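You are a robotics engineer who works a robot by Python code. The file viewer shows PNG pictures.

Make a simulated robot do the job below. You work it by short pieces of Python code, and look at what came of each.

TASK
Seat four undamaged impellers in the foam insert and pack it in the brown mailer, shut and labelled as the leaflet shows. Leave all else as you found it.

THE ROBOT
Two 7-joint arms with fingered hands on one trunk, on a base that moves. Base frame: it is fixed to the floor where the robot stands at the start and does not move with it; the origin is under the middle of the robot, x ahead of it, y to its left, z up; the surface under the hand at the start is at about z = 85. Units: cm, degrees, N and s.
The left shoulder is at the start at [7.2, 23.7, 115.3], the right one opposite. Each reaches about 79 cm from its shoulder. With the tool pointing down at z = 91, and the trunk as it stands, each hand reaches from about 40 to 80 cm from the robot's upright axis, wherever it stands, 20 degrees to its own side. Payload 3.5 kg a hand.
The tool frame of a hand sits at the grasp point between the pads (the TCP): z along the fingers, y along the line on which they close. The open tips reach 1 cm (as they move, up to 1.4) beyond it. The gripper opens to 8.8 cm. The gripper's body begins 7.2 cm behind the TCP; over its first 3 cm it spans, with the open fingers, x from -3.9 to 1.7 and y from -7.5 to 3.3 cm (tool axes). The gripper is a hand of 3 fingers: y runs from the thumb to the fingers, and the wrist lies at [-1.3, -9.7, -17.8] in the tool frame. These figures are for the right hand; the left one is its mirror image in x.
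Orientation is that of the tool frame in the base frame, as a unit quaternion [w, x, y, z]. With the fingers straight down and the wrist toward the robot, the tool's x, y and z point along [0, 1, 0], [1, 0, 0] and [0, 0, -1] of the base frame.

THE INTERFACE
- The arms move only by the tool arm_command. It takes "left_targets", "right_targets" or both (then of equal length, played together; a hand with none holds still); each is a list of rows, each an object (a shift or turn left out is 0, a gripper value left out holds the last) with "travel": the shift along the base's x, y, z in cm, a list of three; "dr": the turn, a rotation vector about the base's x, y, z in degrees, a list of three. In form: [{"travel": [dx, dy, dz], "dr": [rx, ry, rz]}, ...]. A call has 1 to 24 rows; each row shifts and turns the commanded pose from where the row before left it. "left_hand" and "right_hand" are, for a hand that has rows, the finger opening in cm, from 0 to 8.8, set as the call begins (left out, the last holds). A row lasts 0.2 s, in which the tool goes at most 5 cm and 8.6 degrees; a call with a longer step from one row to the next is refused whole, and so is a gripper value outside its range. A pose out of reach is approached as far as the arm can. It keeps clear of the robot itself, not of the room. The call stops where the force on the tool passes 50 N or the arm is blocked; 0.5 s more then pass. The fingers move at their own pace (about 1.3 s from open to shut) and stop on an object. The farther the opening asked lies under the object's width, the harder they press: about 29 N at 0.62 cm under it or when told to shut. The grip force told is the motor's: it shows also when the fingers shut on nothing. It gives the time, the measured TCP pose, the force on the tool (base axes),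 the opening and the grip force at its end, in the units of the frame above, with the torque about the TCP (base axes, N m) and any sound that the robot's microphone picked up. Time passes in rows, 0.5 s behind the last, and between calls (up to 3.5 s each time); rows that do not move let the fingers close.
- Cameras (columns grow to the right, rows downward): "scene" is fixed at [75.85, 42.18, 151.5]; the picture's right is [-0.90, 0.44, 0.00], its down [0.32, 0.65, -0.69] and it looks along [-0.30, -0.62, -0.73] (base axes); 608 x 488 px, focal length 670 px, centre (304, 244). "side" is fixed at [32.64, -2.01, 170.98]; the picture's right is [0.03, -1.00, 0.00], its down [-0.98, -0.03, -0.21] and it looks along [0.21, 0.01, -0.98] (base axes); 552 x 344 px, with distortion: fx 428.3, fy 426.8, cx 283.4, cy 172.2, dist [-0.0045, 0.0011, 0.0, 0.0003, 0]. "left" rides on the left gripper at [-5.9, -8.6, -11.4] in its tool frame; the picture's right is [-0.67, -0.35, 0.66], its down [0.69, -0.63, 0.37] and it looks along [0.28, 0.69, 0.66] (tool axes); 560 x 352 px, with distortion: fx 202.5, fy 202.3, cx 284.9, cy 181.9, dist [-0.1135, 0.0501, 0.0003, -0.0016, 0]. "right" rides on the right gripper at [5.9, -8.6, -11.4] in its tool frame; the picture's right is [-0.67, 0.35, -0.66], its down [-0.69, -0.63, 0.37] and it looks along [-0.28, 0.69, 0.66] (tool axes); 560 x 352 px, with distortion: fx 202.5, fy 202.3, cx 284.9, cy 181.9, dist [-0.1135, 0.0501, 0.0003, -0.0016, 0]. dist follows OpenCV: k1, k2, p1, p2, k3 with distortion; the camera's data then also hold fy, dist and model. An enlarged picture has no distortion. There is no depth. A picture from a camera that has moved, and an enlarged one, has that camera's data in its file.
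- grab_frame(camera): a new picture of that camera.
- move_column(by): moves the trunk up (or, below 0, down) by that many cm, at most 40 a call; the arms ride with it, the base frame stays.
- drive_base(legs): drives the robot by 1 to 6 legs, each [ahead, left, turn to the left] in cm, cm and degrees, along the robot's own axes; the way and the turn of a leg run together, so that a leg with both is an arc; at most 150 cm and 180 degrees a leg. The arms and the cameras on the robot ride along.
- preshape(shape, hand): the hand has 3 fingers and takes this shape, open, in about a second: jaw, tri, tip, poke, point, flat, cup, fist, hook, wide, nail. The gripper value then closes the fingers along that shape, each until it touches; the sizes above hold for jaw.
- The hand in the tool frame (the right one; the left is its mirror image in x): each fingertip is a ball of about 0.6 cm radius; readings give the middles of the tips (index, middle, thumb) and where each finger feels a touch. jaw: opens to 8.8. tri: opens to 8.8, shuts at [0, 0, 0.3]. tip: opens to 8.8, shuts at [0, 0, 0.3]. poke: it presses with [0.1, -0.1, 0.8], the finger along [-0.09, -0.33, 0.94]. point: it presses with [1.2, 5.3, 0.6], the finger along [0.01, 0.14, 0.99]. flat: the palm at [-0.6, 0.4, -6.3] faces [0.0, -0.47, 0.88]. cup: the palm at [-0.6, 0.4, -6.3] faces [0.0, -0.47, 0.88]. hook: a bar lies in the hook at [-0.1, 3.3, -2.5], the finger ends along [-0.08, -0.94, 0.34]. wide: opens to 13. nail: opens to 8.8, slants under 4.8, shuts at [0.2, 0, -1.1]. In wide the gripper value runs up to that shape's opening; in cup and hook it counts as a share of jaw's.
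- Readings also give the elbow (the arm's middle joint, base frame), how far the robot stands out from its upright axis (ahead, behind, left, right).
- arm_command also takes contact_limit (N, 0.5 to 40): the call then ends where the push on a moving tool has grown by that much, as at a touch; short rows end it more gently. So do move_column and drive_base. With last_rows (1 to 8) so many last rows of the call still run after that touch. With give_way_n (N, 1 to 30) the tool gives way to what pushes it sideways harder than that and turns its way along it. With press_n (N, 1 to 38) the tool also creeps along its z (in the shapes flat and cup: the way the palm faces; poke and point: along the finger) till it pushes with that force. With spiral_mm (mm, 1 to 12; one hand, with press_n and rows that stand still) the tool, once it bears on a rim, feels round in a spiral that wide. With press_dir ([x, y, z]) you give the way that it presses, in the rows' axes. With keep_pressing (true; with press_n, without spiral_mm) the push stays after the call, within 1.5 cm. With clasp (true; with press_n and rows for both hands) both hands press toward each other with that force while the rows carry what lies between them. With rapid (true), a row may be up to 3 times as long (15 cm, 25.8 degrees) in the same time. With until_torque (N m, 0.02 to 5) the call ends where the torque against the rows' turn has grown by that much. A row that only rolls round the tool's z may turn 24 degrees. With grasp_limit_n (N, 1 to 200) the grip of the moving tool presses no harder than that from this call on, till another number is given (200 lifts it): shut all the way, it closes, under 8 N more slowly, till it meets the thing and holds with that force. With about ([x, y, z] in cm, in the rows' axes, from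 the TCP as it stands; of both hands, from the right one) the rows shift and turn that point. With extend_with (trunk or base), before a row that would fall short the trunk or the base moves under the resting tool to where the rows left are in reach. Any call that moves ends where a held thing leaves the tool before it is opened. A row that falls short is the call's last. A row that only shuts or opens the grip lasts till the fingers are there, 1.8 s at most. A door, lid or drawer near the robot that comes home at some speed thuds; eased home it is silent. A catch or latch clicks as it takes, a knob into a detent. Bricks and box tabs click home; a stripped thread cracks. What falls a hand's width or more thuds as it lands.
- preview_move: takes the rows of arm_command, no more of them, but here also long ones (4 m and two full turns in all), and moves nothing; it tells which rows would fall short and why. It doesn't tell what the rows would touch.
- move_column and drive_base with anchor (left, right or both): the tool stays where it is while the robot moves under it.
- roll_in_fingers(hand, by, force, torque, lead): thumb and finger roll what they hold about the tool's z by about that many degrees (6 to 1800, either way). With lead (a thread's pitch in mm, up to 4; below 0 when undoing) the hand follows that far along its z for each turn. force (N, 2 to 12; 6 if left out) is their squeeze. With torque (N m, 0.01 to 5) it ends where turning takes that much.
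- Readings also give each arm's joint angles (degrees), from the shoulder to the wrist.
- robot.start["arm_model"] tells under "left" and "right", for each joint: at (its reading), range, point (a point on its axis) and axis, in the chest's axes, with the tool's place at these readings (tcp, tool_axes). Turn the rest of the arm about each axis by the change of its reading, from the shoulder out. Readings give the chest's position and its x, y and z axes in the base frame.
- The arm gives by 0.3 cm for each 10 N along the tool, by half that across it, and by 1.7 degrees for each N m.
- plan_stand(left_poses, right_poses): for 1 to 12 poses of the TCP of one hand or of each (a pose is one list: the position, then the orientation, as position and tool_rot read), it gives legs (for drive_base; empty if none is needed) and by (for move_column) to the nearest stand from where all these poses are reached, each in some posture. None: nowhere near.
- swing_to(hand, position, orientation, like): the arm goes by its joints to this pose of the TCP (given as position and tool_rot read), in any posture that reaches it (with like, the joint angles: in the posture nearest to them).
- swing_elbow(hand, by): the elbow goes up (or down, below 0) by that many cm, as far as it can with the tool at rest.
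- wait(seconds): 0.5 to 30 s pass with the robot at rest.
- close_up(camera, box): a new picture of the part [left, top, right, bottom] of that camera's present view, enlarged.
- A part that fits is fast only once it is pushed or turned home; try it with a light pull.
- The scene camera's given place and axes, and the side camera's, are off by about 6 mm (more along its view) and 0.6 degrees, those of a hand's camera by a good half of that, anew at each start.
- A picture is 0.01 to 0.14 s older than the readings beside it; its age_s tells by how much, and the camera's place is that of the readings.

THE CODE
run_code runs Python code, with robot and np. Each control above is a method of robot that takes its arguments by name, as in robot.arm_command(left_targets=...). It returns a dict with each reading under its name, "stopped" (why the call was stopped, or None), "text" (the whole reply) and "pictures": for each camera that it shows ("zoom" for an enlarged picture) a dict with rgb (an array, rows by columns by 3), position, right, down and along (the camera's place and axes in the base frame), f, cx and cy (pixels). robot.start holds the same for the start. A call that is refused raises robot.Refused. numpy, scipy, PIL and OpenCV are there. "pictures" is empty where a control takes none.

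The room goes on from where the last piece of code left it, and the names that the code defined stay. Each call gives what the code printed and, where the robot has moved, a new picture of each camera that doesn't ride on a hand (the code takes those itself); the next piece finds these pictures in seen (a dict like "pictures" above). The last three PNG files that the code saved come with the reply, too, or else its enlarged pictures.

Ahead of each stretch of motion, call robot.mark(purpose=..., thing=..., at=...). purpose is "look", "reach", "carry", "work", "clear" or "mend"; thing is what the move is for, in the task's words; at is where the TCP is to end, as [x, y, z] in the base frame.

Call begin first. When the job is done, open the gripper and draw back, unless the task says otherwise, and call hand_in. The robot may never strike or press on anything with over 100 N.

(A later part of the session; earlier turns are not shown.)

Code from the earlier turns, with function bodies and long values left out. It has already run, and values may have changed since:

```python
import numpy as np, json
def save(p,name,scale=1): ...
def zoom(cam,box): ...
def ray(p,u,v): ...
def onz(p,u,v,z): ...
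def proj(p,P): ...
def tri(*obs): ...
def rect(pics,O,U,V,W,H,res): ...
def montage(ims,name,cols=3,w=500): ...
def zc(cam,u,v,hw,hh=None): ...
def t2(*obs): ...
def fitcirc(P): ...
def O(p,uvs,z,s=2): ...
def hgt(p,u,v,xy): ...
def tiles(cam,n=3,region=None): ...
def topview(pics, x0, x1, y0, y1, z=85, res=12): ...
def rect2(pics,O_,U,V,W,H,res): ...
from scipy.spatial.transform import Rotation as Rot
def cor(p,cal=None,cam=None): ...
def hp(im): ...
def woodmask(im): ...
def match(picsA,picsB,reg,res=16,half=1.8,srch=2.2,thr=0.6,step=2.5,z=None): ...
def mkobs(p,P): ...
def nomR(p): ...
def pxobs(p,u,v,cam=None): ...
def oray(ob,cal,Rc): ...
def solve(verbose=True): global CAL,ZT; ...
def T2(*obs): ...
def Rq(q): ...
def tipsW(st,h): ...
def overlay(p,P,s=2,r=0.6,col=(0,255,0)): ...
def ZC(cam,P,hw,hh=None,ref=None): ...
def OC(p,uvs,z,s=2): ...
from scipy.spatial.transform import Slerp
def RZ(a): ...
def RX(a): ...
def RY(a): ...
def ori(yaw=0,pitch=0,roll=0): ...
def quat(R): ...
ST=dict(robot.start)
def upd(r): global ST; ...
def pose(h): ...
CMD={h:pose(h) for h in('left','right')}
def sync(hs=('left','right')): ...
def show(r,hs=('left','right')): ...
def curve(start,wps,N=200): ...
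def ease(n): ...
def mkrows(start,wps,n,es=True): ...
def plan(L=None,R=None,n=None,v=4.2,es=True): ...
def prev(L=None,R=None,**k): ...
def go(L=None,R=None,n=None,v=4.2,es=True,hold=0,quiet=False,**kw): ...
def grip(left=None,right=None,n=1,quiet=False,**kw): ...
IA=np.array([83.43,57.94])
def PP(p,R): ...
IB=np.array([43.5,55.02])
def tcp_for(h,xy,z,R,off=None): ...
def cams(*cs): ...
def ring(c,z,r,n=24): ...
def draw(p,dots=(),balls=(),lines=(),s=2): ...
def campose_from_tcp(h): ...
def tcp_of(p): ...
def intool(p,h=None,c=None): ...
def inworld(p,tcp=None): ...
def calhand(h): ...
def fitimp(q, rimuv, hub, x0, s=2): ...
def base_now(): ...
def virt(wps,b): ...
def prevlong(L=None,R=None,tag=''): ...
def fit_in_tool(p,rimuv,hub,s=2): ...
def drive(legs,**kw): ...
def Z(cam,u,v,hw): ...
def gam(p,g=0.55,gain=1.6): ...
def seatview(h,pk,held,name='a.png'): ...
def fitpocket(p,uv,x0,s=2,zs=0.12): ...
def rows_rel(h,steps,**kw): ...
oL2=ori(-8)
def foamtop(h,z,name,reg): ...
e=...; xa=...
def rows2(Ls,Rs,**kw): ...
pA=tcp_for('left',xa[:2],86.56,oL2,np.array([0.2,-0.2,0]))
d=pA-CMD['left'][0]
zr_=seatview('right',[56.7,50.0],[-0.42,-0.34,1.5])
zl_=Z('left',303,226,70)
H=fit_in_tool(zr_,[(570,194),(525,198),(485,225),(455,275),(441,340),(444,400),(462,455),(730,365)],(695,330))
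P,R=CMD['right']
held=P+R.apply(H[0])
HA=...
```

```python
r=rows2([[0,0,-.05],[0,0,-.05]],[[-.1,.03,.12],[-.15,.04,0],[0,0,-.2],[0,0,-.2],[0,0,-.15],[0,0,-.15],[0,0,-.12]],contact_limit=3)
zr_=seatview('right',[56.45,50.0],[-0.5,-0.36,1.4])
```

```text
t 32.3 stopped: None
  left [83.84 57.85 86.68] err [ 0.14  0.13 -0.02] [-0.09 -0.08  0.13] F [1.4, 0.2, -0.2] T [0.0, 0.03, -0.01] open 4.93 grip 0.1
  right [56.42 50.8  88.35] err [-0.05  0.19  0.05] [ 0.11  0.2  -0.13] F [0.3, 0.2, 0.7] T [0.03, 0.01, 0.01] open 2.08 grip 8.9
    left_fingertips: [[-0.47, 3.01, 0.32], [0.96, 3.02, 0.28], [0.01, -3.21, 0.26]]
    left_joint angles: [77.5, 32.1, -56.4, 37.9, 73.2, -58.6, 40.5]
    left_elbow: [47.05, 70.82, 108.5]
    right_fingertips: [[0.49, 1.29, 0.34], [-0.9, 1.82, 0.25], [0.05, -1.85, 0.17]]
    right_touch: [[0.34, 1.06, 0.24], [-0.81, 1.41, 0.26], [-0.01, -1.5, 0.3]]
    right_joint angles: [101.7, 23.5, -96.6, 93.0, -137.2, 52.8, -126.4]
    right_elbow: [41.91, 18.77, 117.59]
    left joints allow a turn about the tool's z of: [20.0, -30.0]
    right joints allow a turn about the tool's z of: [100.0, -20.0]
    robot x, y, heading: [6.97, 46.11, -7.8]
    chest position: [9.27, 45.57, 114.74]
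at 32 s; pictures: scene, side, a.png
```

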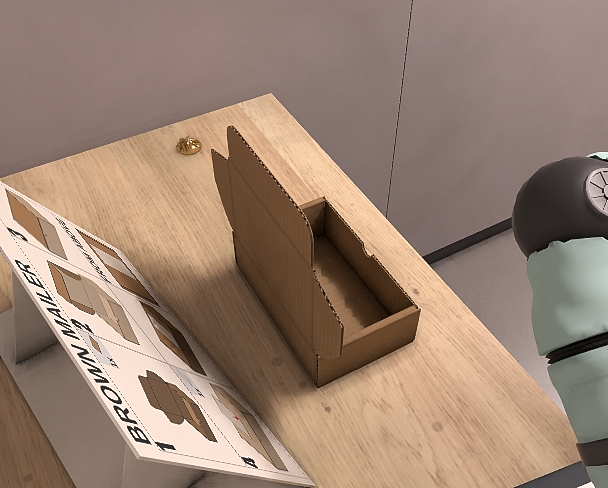

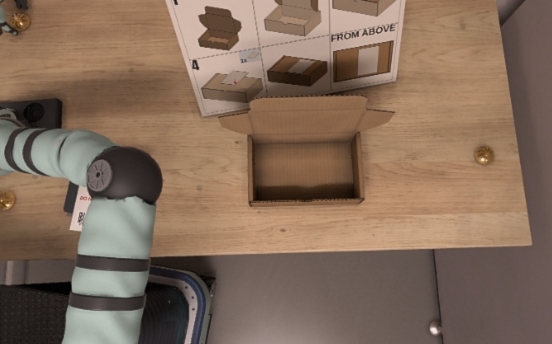

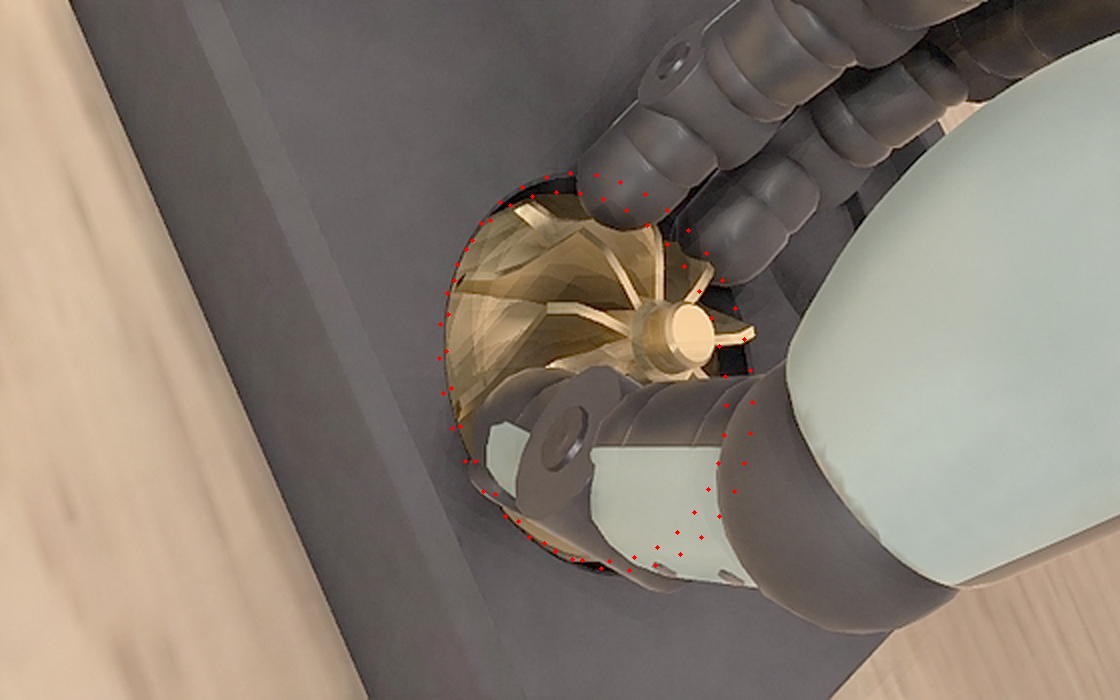

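```python
robot.mark(purpose='reach',thing='third impeller',at=[83.7,57.7,86.7])
r=grip(left=0,right=4.2,grasp_limit_n=9)
if len(ST.get('left_touch',[]))>=3 and ST['left_opening']>1.9:
    oL=ori(-60);pL=tcp_for('left',[60.75,58.75],87.55+1.45+0.8,oL,np.array([0.18,-0.3,0]))
    oR=ori(50);pR=tcp_for('right',[43.63,54.7],89.6,oR,np.array([-0.25,-0.2,0]))
    a=CMD['left'][0];b=CMD['right'][0]
    Lw=[(a+[-0.3,0,3],CMD['left'][1]),([77,58.5,93],ori(-22)),([64,59,93.5],ori(-52)),(pL+[0.2,0,2],oL),(pL,oL)]
    Rw=[(b+[0,0,3.2],CMD['right'][1]),([52,52,93.5],ori(42)),([45,54.5,92.5],ori(49)),(pR,oR)]
    prev(Lw,Rw,v=3.6)
    robot.mark(purpose='carry',thing='third impeller into the foam insert',at=[float(pL[0]),float(pL[1]),88.3])
    r=go(Lw,Rw,v=3.6,right_hand=5.0)
    zl_=seatview('left',[60.75,58.75],[0.18,-0.3,1.45])
    TL=foamtop('left',87.55,'b.png',(240,60,460,352))
    zr_=Z('right',262,230,70);save(zr_,'c.png',2)
```

```text
t 34.0 stopped: None
  left [83.83 57.84 86.68] err [ 0.13  0.12 -0.02] [-0.09 -0.08  0.13] F [0.1, -0.1, 0.5] T [-0.03, -0.03, 0.0] open 2.39 grip 6.4
  right [56.43 50.82 88.39] err [-0.04  0.21  0.09] [ 0.21  0.15 -0.13] F [1.2, 0.7, 1.9] T [0.05, -0.07, -0.01] open 4.45 grip 6.0
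    left_mean force: [-0.06, 0.09, 0.34]
    left_fingertips: [[-0.45, 1.66, 0.37], [0.93, 1.86, 0.29], [-0.04, -2.05, 0.24]]
    left_touch: [[-0.26, 1.3, 0.27], [0.78, 1.31, 0.35], [0.24, -1.64, 0.31]]
    left_joint angles: [77.5, 32.1, -56.4, 37.9, 73.2, -58.6, 40.5]
    left_elbow: [47.34, 70.59, 108.34]
    right_mean force: [-0.04, 0.03, 1.09]
    right_fingertips: [[0.53, 2.81, 0.41], [-0.92, 2.89, 0.25], [0.01, -2.89, 0.12]]
    right_touch: [[0.78, 2.99, 1.09], [-0.88, 2.9, 1.01], -]
    right_joint angles: [101.7, 23.5, -96.6, 93.1, -137.5, 52.8, -126.2]
    right_elbow: [41.91, 18.77, 117.59]
    left joints allow a turn about the tool's z of: [20.0, -30.0]
    right joints allow a turn about the tool's z of: [100.0, -20.0]
    robot x, y, heading: [6.97, 46.11, -7.8]
    chest position: [9.26, 45.57, 114.74]
12 rows: every row is in reach
left fingertips at the last pose, as now bent (base frame): [[61.2, 56.9, 89.5], [62.5, 57.4, 89.5], [59.8, 60.3, 89.6]]
right fingertips at the last pose, as now bent (base frame): [[44.9, 57.7, 89.2], [46.1, 56.8, 89.3], [41.7, 53.1, 89.4]]
t 37.6 stopped: None
  left [60.92 58.61 89.95] err [0.18 0.21 0.15] [0.   0.   0.38] F [-0.6, 1.0, -0.2] T [0.0, -0.01, 0.01] open 2.29 grip 8.6
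  right [43.51 55.16 89.62] err [-0.06  0.15  0.02] [-0.39  0.26  0.01] F [0.0, 0.2, -0.8] T [0.01, 0.02, 0.03] open 4.97 grip 0.0
    left_fingertips: [[-0.64, 1.38, 0.36], [1.0, 1.74, 0.31], [-0.06, -1.9, 0.26]]
    left_touch: [[-0.29, 1.27, 0.31], [0.81, 1.26, 0.29], [0.12, -1.51, 0.24]]
    left_joint angles: [54.1, 66.9, -47.0, 107.0, 97.5, -63.2, 12.3]
    left_elbow: [38.43, 89.68, 108.4]
    right_fingertips: [[0.53, 3.02, 0.41], [-0.94, 3.11, 0.39], [0.03, -3.16, 0.28]]
    right_joint angles: [106.4, 20.4, -96.1, 112.5, -146.1, 58.4, -119.1]
    right_elbow: [41.91, 20.99, 119.57]
    left joints allow a turn about the tool's z of: [110.0, -100.0]
    right joints allow a turn about the tool's z of: [90.0, -30.0]
    robot x, y, heading: [6.96, 46.11, -7.8]
    chest position: [9.15, 45.74, 114.48]
at 38 s; pictures: scene, side, a.png, b.png, c.png
```

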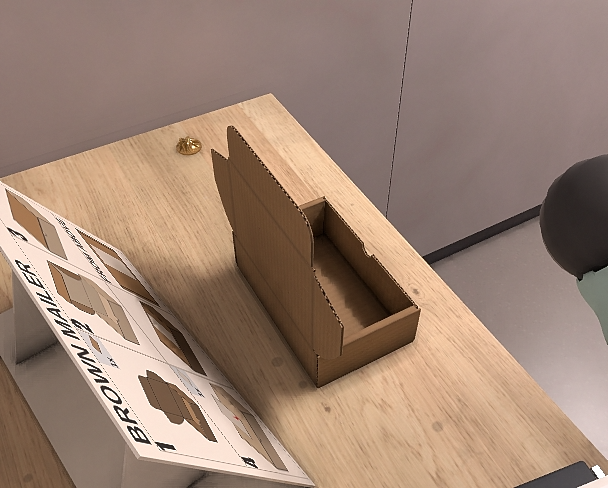

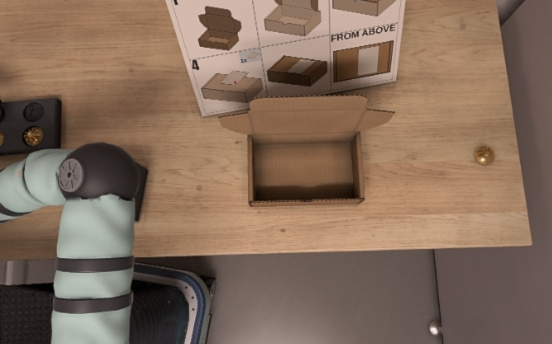

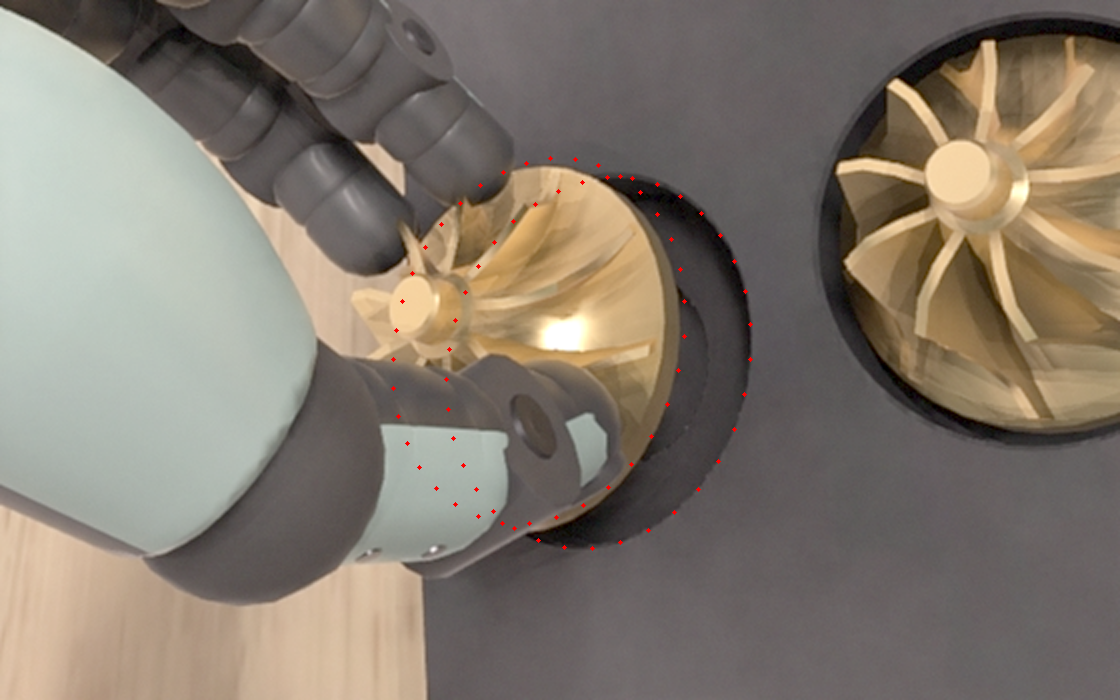

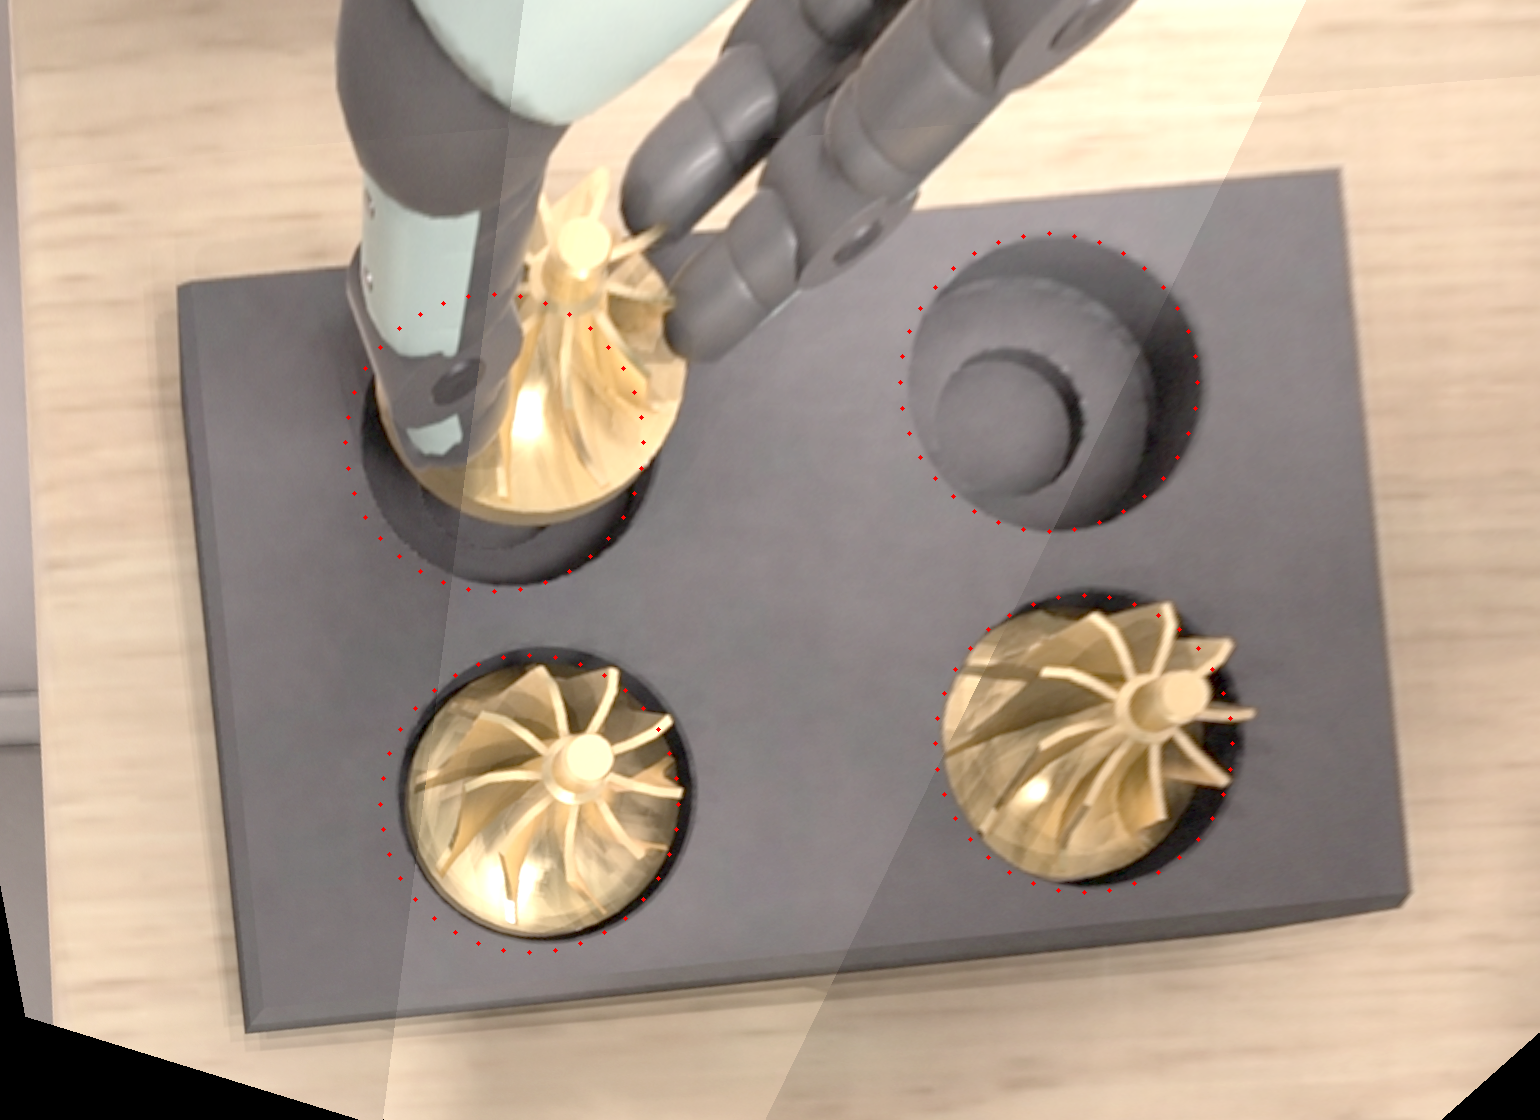

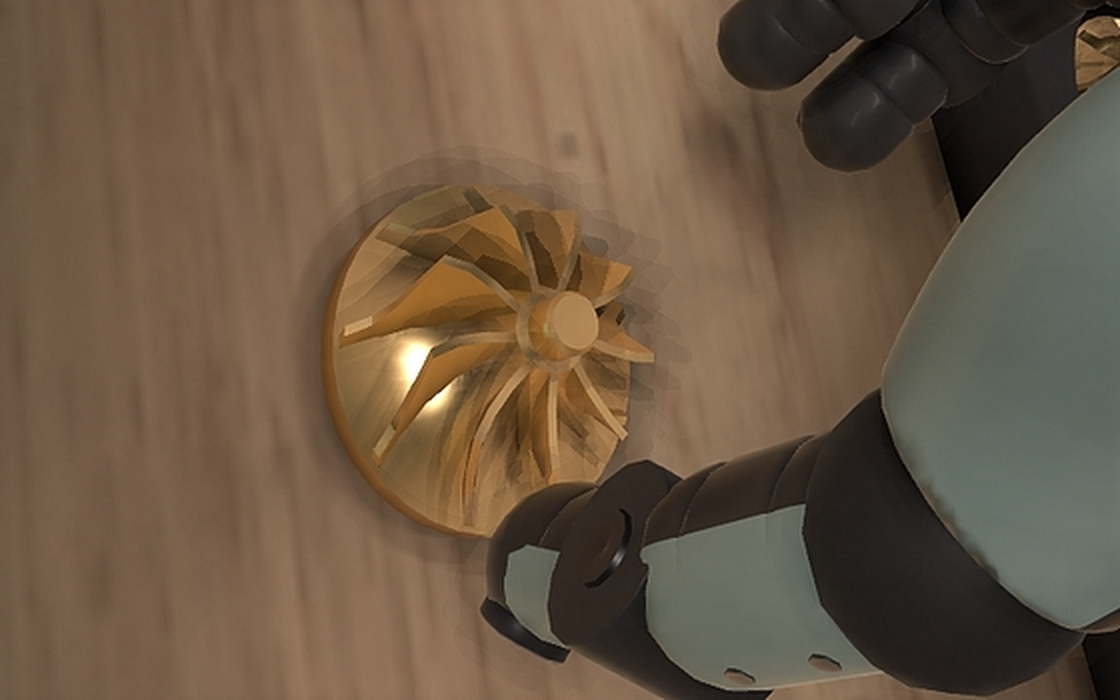

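```python
H=fit_in_tool(zl_,[(515,170),(550,166),(595,180),(635,215),(659,270),(665,330),(655,395),(630,450),(375,352)],(410,306));print(H)
P,R=CMD['left'];held=P+R.apply(H[0]);print(held)
xb,e=fitimp(inworld(zr_),[(500,186),(450,186),(400,207),(358,255),(335,325),(338,400),(365,470),(420,518),(480,535),(632,375),(615,450)],(574,319),[*IB,85.1]);print(xb,e)
```

```text
(array([ 0.39, -0.28,  1.36]), array([-0.57,  0.56]), array([-0.01,  0.01,  0.  ,  0.01, -0.01, -0.01,  0.  ,  0.  ,  0.  ,
       -0.  , -0.  ,  0.  , -0.  ,  0.  ]))
[60.94 58.83 88.44]
[43.46 54.98 85.23] [ 0.02 -0.   -0.01 -0.03 -0.03  0.    0.05  0.02 -0.02  0.02 -0.01 -0.02
  0.03]
at 38 s; pictures: none, as the robot has not moved
```

```python
pB=tcp_for('right',xb[:2],86.58,oR,np.array([-0.25,-0.22,0]));d=pB-CMD['right'][0];print(d)
r=rows2([[-.1,-.09,-.25],[-.05,-.05,-.25],[0,0,-.25],[0,0,-.22],[0,0,-.2],[0,0,-.15],[0,0,-.15],[0,0,-.1]],[d/3]*3,contact_limit=2.5)
zl_=seatview('left',[60.8,58.7],[0.39,-0.28,1.36])
zr_=Z('right',262,228,70);save(zr_,'b.png',2)
```

```text
[-0.16  0.3  -3.02]
t 40.2 stopped: None
  left [60.76 58.46 88.22] err [ 0.17  0.2  -0.01] [0.   0.   0.38] F [-0.2, -0.3, 1.9] T [0.01, 0.0, -0.02] open 2.29 grip 8.6
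  right [43.32 55.44 86.61] err [-0.09  0.13  0.03] [-0.39  0.26  0.01] F [0.5, 0.2, -0.8] T [-0.01, 0.01, -0.03] open 4.97 grip 0.1
    left_fingertips: [[-0.54, 1.39, 0.24], [0.93, 1.71, 0.26], [-0.06, -1.9, 0.26]]
    left_touch: [[-0.38, 1.17, 0.33], [0.76, 1.42, 0.31], [0.08, -1.6, 0.31]]
    left_joint angles: [52.5, 65.8, -47.5, 106.4, 95.2, -61.7, 11.6]
    left_elbow: [38.1, 89.4, 107.45]
    right_fingertips: [[0.53, 3.02, 0.41], [-0.94, 3.11, 0.39], [0.03, -3.16, 0.28]]
    right_joint angles: [103.0, 17.8, -98.5, 110.3, -150.9, 58.0, -117.1]
    right_elbow: [41.81, 21.95, 117.19]
    left joints allow a turn about the tool's z of: [130.0, -100.0]
    right joints allow a turn about the tool's z of: [90.0, -30.0]
    robot x, y, heading: [6.97, 46.11, -7.9]
    chest position: [9.14, 45.72, 114.49]
at 40 s; pictures: scene, side, a.png, b.png
```

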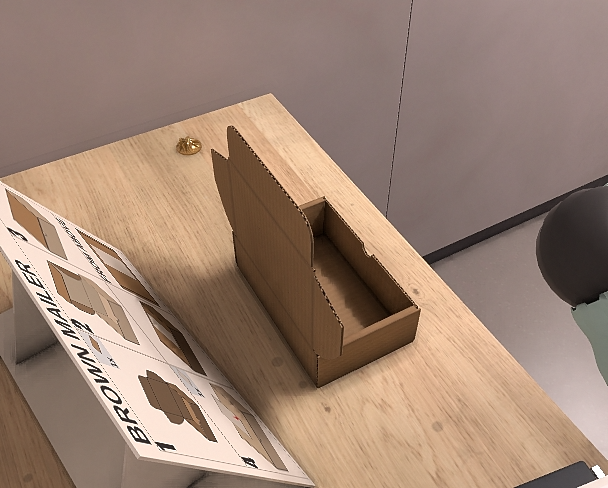

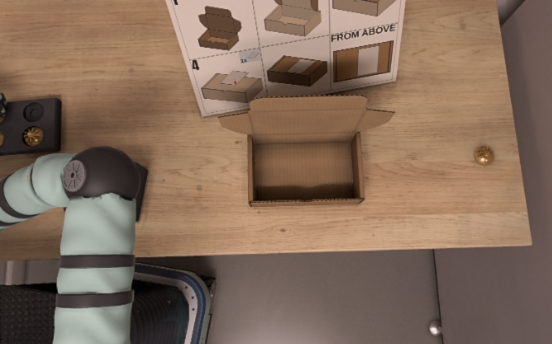

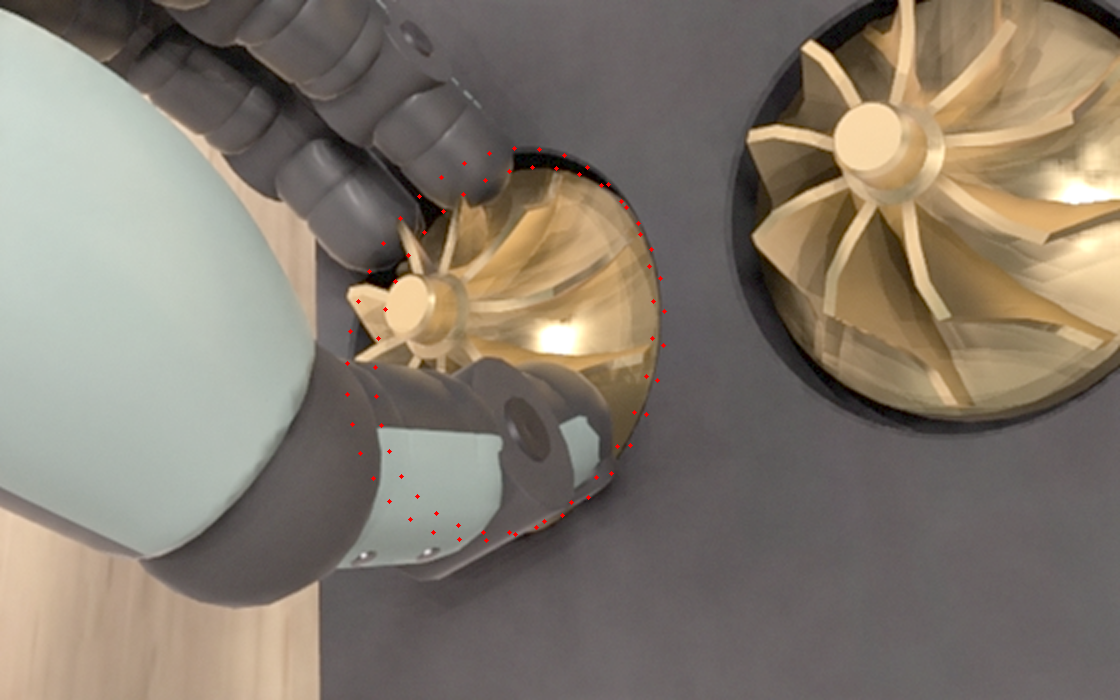

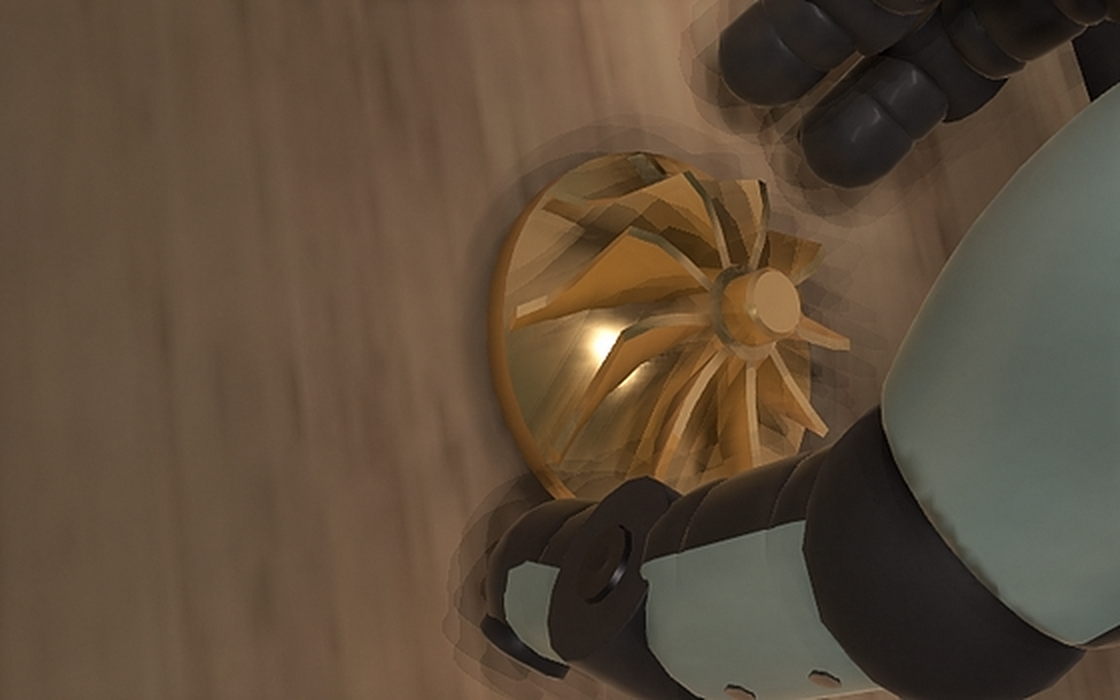

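```python
print(fit_in_tool(zr_,[(640,153),(595,161),(545,200),(513,260),(503,320),(510,390),(535,450),(570,495),(810,375),(800,445)],(776,300)))
def flat_ori(h,yaw=0,lean=0,pitch=0):
    # fingers down, palm inward; lean>0: knuckles lean inward; pitch>0: fingers point forward
    s=1 if h=='left' else -1
    f=np.array([0,0,-1.]);n=np.array([0,-s,0.])
    y=0.882*f-0.471*n;z=0.471*f+0.882*n;x=np.cross(y,z)
    R=Rot.from_matrix(np.stack([x,y,z],1))
    return RZ(yaw)*RY(-pitch)*RX(s*lean)*R
TIPF=np.array([0,8.7,-1.7])
def flat_pose(h,c,yaw,z,half,lean,pitch):
    s=1 if h=='left' else -1
    R=flat_ori(h,yaw,lean,pitch);tip=np.array([c[0],c[1],z])+RZ(yaw).apply([0,s*half,0]);return tip-R.apply(TIPF),R
FC=np.array([58.5,54.6])
for lean,pitch in[(5,0),(5,10),(5,25)]:
    l=flat_pose('left',FC,6,86.3,9.2,lean,pitch);r_=flat_pose('right',FC,6,86.3,9.2,lean,pitch)
    print(l[0],r_[0],'wrist',l[0]+l[1].apply([1.3,-9.7,-17.8]),'cam',l[0]+l[1].apply([-5.9,-8.6,-11.4]),'rot',np.degrees((l[1]*CMD['left'][1].inv()).magnitude()))
    prevlong([(CMD['left'][0]+[0,5,12],CMD['left'][1]),(l[0]+[0,5,8],l[1]),l],[([61,48,100],ori(35)),(r_[0]+[0,-5,8],r_[1]),r_],str((lean,pitch)))
    print(robot.plan_stand(left_poses=[PP(*l)],right_poses=[PP(*r_)])['text'])
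```

```text
(array([-0.33, -0.16,  1.48]), array([-0.02,  0.15]), array([ 0.01, -0.  , -0.03, -0.02, -0.  ,  0.02,  0.02,  0.  , -0.  ,
       -0.01,  0.02,  0.03, -0.  , -0.  ,  0.  ]))
[58.18 57.61 92.66] [58.82 51.59 92.66] wrist [ 55.89  67.03 110.51] cam [ 63.54  63.05 106.09] rot 158.93359349425944
(5, 0) every row is in reach
legs: [[0.0, 0.0, 15.0]]
by: 0.0
[57.09 57.49 92.56] [57.72 51.48 92.56] wrist [ 51.73  66.6  109.91] cam [ 60.04  62.68 106.81] rot 154.26222498304497
(5, 10) every row is in reach
legs: []
by: 0.0
[55.51 57.33 92.06] [56.14 51.31 92.06] wrist [ 45.83  65.98 107.69] cam [ 54.68  62.12 106.73] rot 147.56023546202556
(5, 25) left hand would fall short: row 2, 3 (row 2: joint 7 at its end (1 is at the shoulder); short by 0.2 cm and 6.0 degrees; another posture of the arm reaches the last pose; with extend_with the robot looks for a place from which the rows are in reach)
legs: []
by: 0.0
at 40 s; pictures: scene, side
```

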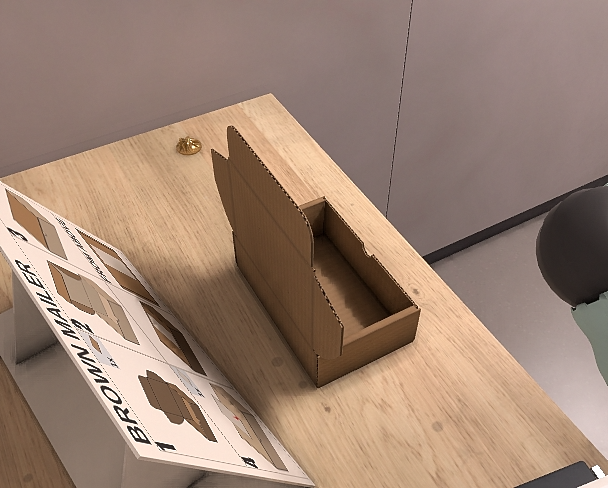

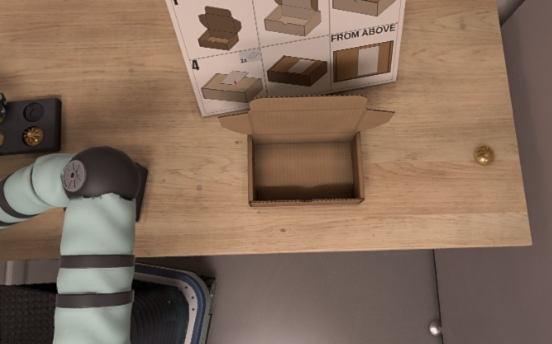

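```python
robot.mark(purpose='reach',thing='fourth impeller',at=[43.4,55.3,86.6])
r=grip(left=4.2,right=0,grasp_limit_n=9)
SPH=np.array([[-1.3,-9.7,-17.8,5],[-.8,-4.5,-12.5,3.6],[-.5,0,-8,2.8],[0,4,-3.5,1.5],[0,2,0,1.2],[0,-2,0,1],[0,-3.5,-6,2],[5.9,-8.6,-11.4,2.5],[2.5,-9,-14,1.5]])
def sph(h,P,R):
    S=SPH.copy()
    if h=='left': S[:,0]*=-1
    return P+R.apply(S[:,:3]),S[:,3]
def clear2(out):
    res=[]
    for i in range(len(out['left'][2])):
        a,ra=sph('left',out['left'][2][i],out['left'][3][i]);b,rb=sph('right',out['right'][2][i],out['right'][3][i])
        res.append((np.linalg.norm(a[:,None]-b[None],axis=2)-ra[:,None]-rb[None]).min())
    return np.round(res,1)
oR=ori(45);pR=tcp_for('right',[61.6,50.55],87.55+1.45+0.8,oR,np.array([-0.35,-0.28,0]))
a=CMD['left'][0];b=CMD['right'][0]
lF=flat_pose('left',FC,6,86.3,9.2,5,8)
Lw=[(a+[0,0,3.5],CMD['left'][1]),([59.5,64,96],Slerp([0,1],Rot.concatenate([CMD['left'][1],lF[1]]))(0.2)),(lF[0]+[-0.7,7,5],lF[1])]
Rw=[(b+[0,0,4],CMD['right'][1]),([48,52.5,93.5],ori(49)),([58.5,50.6,93.5],ori(46)),(pR+[-.2,0,2],oR),(pR,oR)]
out=prev(Lw,Rw);print(clear2(out))
```

```text
t 41.7 stopped: None
  left [60.65 58.4  88.35] err [0.06 0.14 0.12] [0.   0.   0.38] F [0.0, 0.9, 3.1] T [0.0, 0.06, 0.02] open 4.78 grip 5.0
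  right [43.3  55.46 86.59] err [-0.11  0.15  0.01] [-0.39  0.26  0.01] F [0.1, 0.5, 0.2] T [0.01, -0.01, 0.0] open 2.29 grip 6.0
    left_mean force: [0.37, 0.47, 2.6]
    left_fingertips: [[-0.47, 3.32, 0.27], [0.88, 3.08, 0.28], [-0.02, -2.88, 0.26]]
    left_touch: [[-0.75, 3.48, 0.92], [0.72, 2.98, 0.91], [-0.32, -3.18, 0.89]]
    left_joint angles: [52.5, 65.8, -47.5, 106.4, 95.3, -61.7, 11.6]
    left_elbow: [38.1, 89.4, 107.45]
    right_mean force: [0.36, 0.07, 0.31]
    right_fingertips: [[0.44, 1.41, 0.31], [-0.93, 1.63, 0.3], [-0.01, -2.23, 0.29]]
    right_touch: [[0.3, 1.02, 0.36], [-0.81, 1.19, 0.22], [0.02, -1.73, 0.26]]
    right_joint angles: [103.0, 17.8, -98.5, 110.3, -150.9, 58.0, -117.1]
    right_elbow: [41.81, 21.95, 117.19]
    left joints allow a turn about the tool's z of: [130.0, -100.0]
    right joints allow a turn about the tool's z of: [90.0, -30.0]
    robot x, y, heading: [6.96, 46.12, -7.8]
    chest position: [9.13, 45.66, 114.62]
22 rows: every row is in reach
left fingertips at the last pose, as now bent (base frame): [[57.4, 66.3, 94.8], [56.0, 66.0, 94.8], [56.6, 62.9, 99.9]]
right fingertips at the last pose, as now bent (base frame): [[62.1, 52.5, 89.5], [63.3, 51.7, 89.5], [59.9, 49.6, 89.5]]
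[ 6.6  7.   7.8  8.6  9.9 10.8 10.5  9.7  9.   8.4  7.9  7.5  7.4  7.4
  7.6  8.   8.5  9.   9.6 10.  10.1 10.1 10.1]
at 42 s; pictures: scene, side
```

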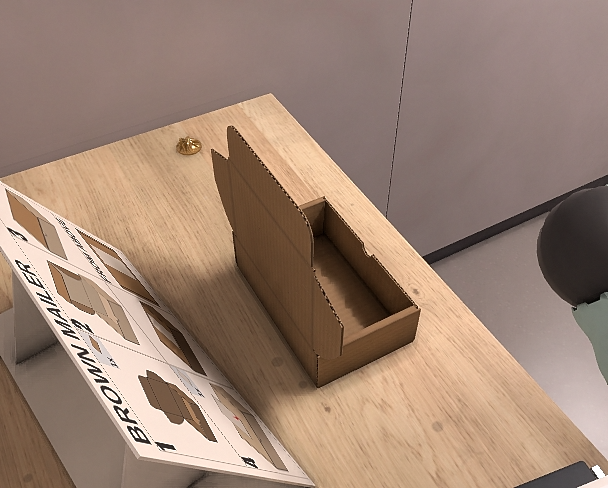

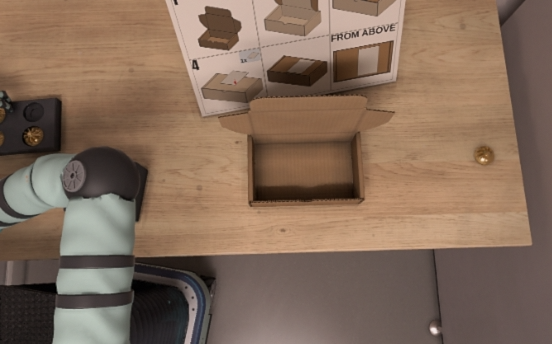

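```python
robot.mark(purpose='carry',thing='fourth impeller into the foam insert',at=[float(pR[0]),float(pR[1]),88.3])
r=go(Lw,Rw)
zr_=seatview('right',[61.6,50.55],[-0.35,-0.28,1.45])
TR=foamtop('right',87.6,'b.png',(100,60,340,352))
```

```text
t 42.6 stopped: stopped in row 3 (left hand): the held thing left the tool; the commanded pose is now the measured one
  left [60.72 58.37 89.31] err [ 4.12 -6.15 -8.29] [  32.31  -68.63 -135.25] F [0.4, -0.4, -0.2] T [0.03, 0.02, 0.01] open 4.02 grip 0.0
  right [43.39 55.46 86.86] err [-18.16   4.46  -2.94] [-0.38  0.28  5.01] F [-0.8, -0.3, 0.2] T [0.0, 0.01, 0.0] open 2.16 grip 6.6
    left_fingertips: [[-0.58, 2.7, 0.28], [0.9, 2.75, 0.41], [-0.04, -2.77, 0.19]]
    left_joint angles: [53.6, 66.4, -47.3, 106.9, 96.8, -62.8, 12.2]
    left_elbow: [38.12, 89.34, 107.92]
    right_fingertips: [[0.44, 1.41, 0.31], [-0.89, 1.73, 0.41], [-0.03, -1.97, 0.32]]
    right_touch: [[0.25, 1.13, 0.31], [-0.95, 1.25, 0.34], [-0.05, -1.57, 0.26]]
    right_joint angles: [103.3, 18.0, -98.4, 110.5, -150.6, 58.0, -117.1]
    right_elbow: [42.14, 21.72, 117.58]
    left joints allow a turn about the tool's z of: [110.0, -100.0]
    right joints allow a turn about the tool's z of: [90.0, -30.0]
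    robot x, y, heading: [6.96, 46.11, -7.8]
    chest position: [9.32, 45.77, 114.47]
    stopped in row 3 (left hand): the held thing left the tool; the commanded pose is now the measured one
at 43 s; pictures: scene, side, a.png, b.png
```

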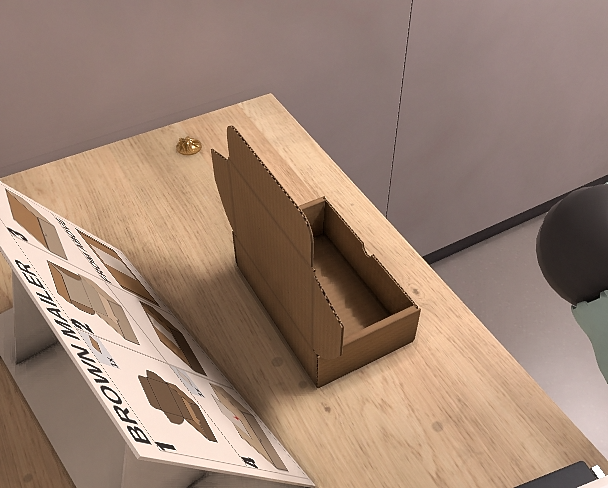

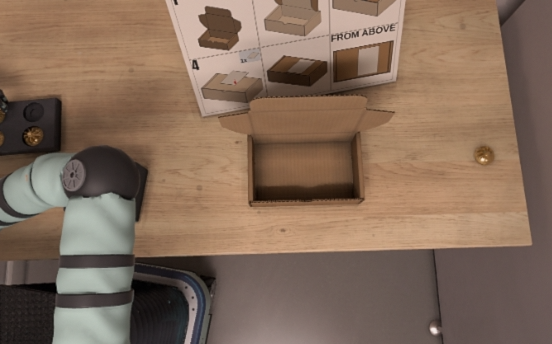

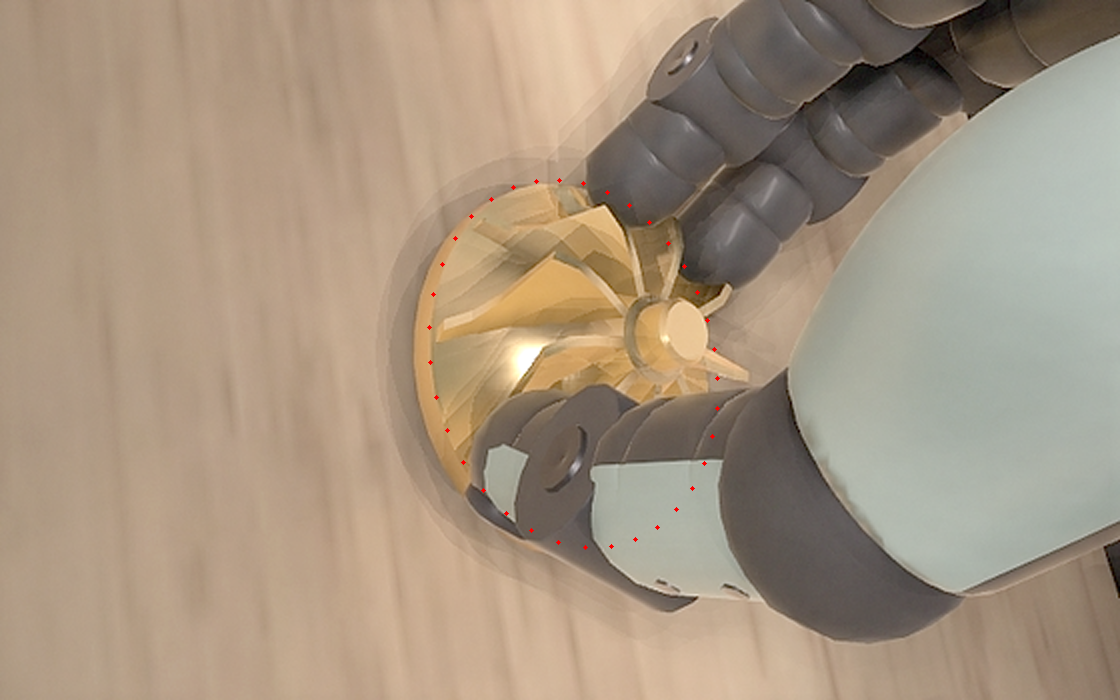

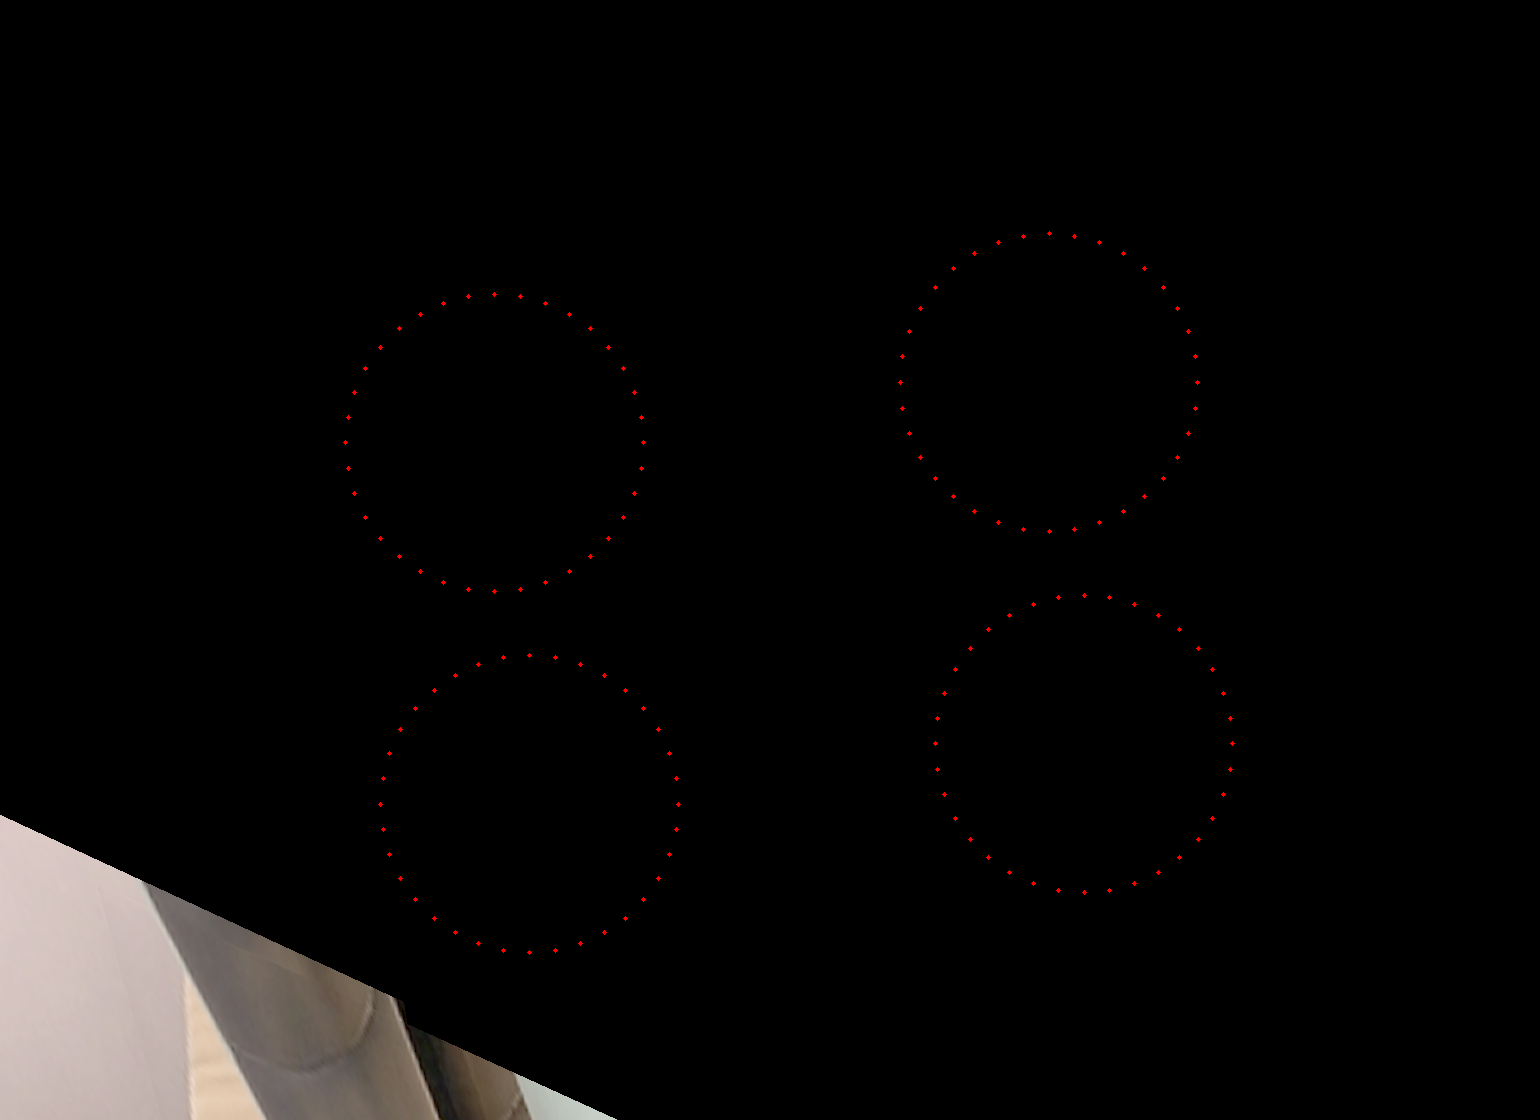

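```python
zl_=Z('left',330,215,110);save(gam(zl_),'a.png',2)
```

```text
at 43 s; pictures: a.png
```

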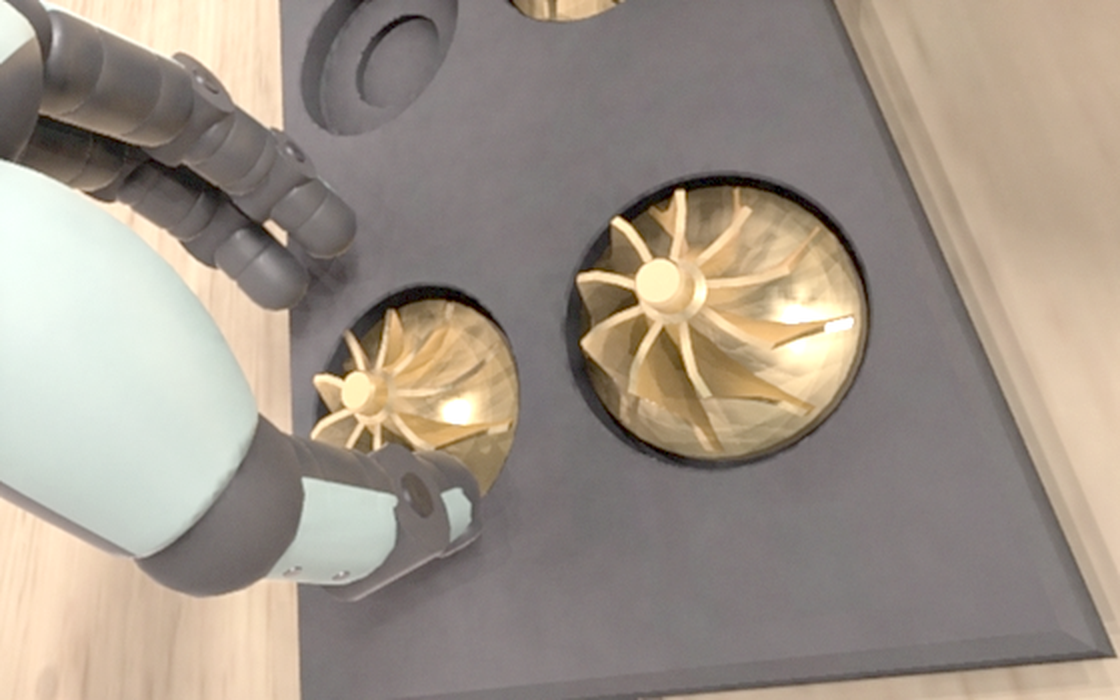

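```python
pR=tcp_for('right',[61.5,50.65],87.55+1.45+0.8,oR,np.array([-0.33,-0.25,0]))
Rw=[(b+[0,0,4],CMD['right'][1]),([48,52.5,93.5],ori(49)),([58.5,50.6,93.5],ori(46)),(pR+[-.2,0,2],oR),(pR,oR)]
robot.mark(purpose='carry',thing='fourth impeller into the foam insert',at=[float(pR[0]),float(pR[1]),88.3])
r=go(Lw,Rw)
zr_=seatview('right',[61.5,50.65],[-0.33,-0.25,1.45])
TR=foamtop('right',87.6,'b.png',(100,60,340,352))
```

```text
t 47.3 stopped: None
  left [56.68 64.51 97.47] err [ 0.08 -0.01 -0.13] [-0.08  0.59  0.1 ] F [-0.3, -0.3, -0.4] T [-0.01, 0.01, -0.02] open 4.11 grip 0.1
  right [61.42 51.16 89.76] err [-0.02  0.1  -0.04] [-0.09 -0.21  0.23] F [0.2, -1.5, -1.2] T [0.01, 0.0, 0.0] open 1.95 grip 9.2
    left_fingertips: [[-0.58, 2.7, 0.28], [0.9, 2.75, 0.41], [-0.04, -2.77, 0.19]]
    left_joint angles: [65.5, 92.1, -58.7, 120.5, 119.4, -71.8, 166.2]
    left_elbow: [32.33, 94.41, 118.95]
    right_fingertips: [[0.44, 1.41, 0.31], [-0.84, 1.61, 0.41], [0.1, -2.14, 0.3]]
    right_touch: [[0.38, 1.0, 0.25], [-0.98, 1.23, 0.32], [-0.03, -1.64, 0.3]]
    right_joint angles: [103.1, 21.8, -97.0, 78.7, -113.0, 40.7, -153.7]
    right_elbow: [41.78, 19.67, 118.17]
    left joints allow a turn about the tool's z of: [360.0, -40.0]
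    right joints allow a turn about the tool's z of: [90.0, 0.0]
    robot x, y, heading: [6.97, 46.11, -7.8]
    chest position: [9.3, 45.77, 114.47]
at 47 s; pictures: scene, side, a.png, b.png
```

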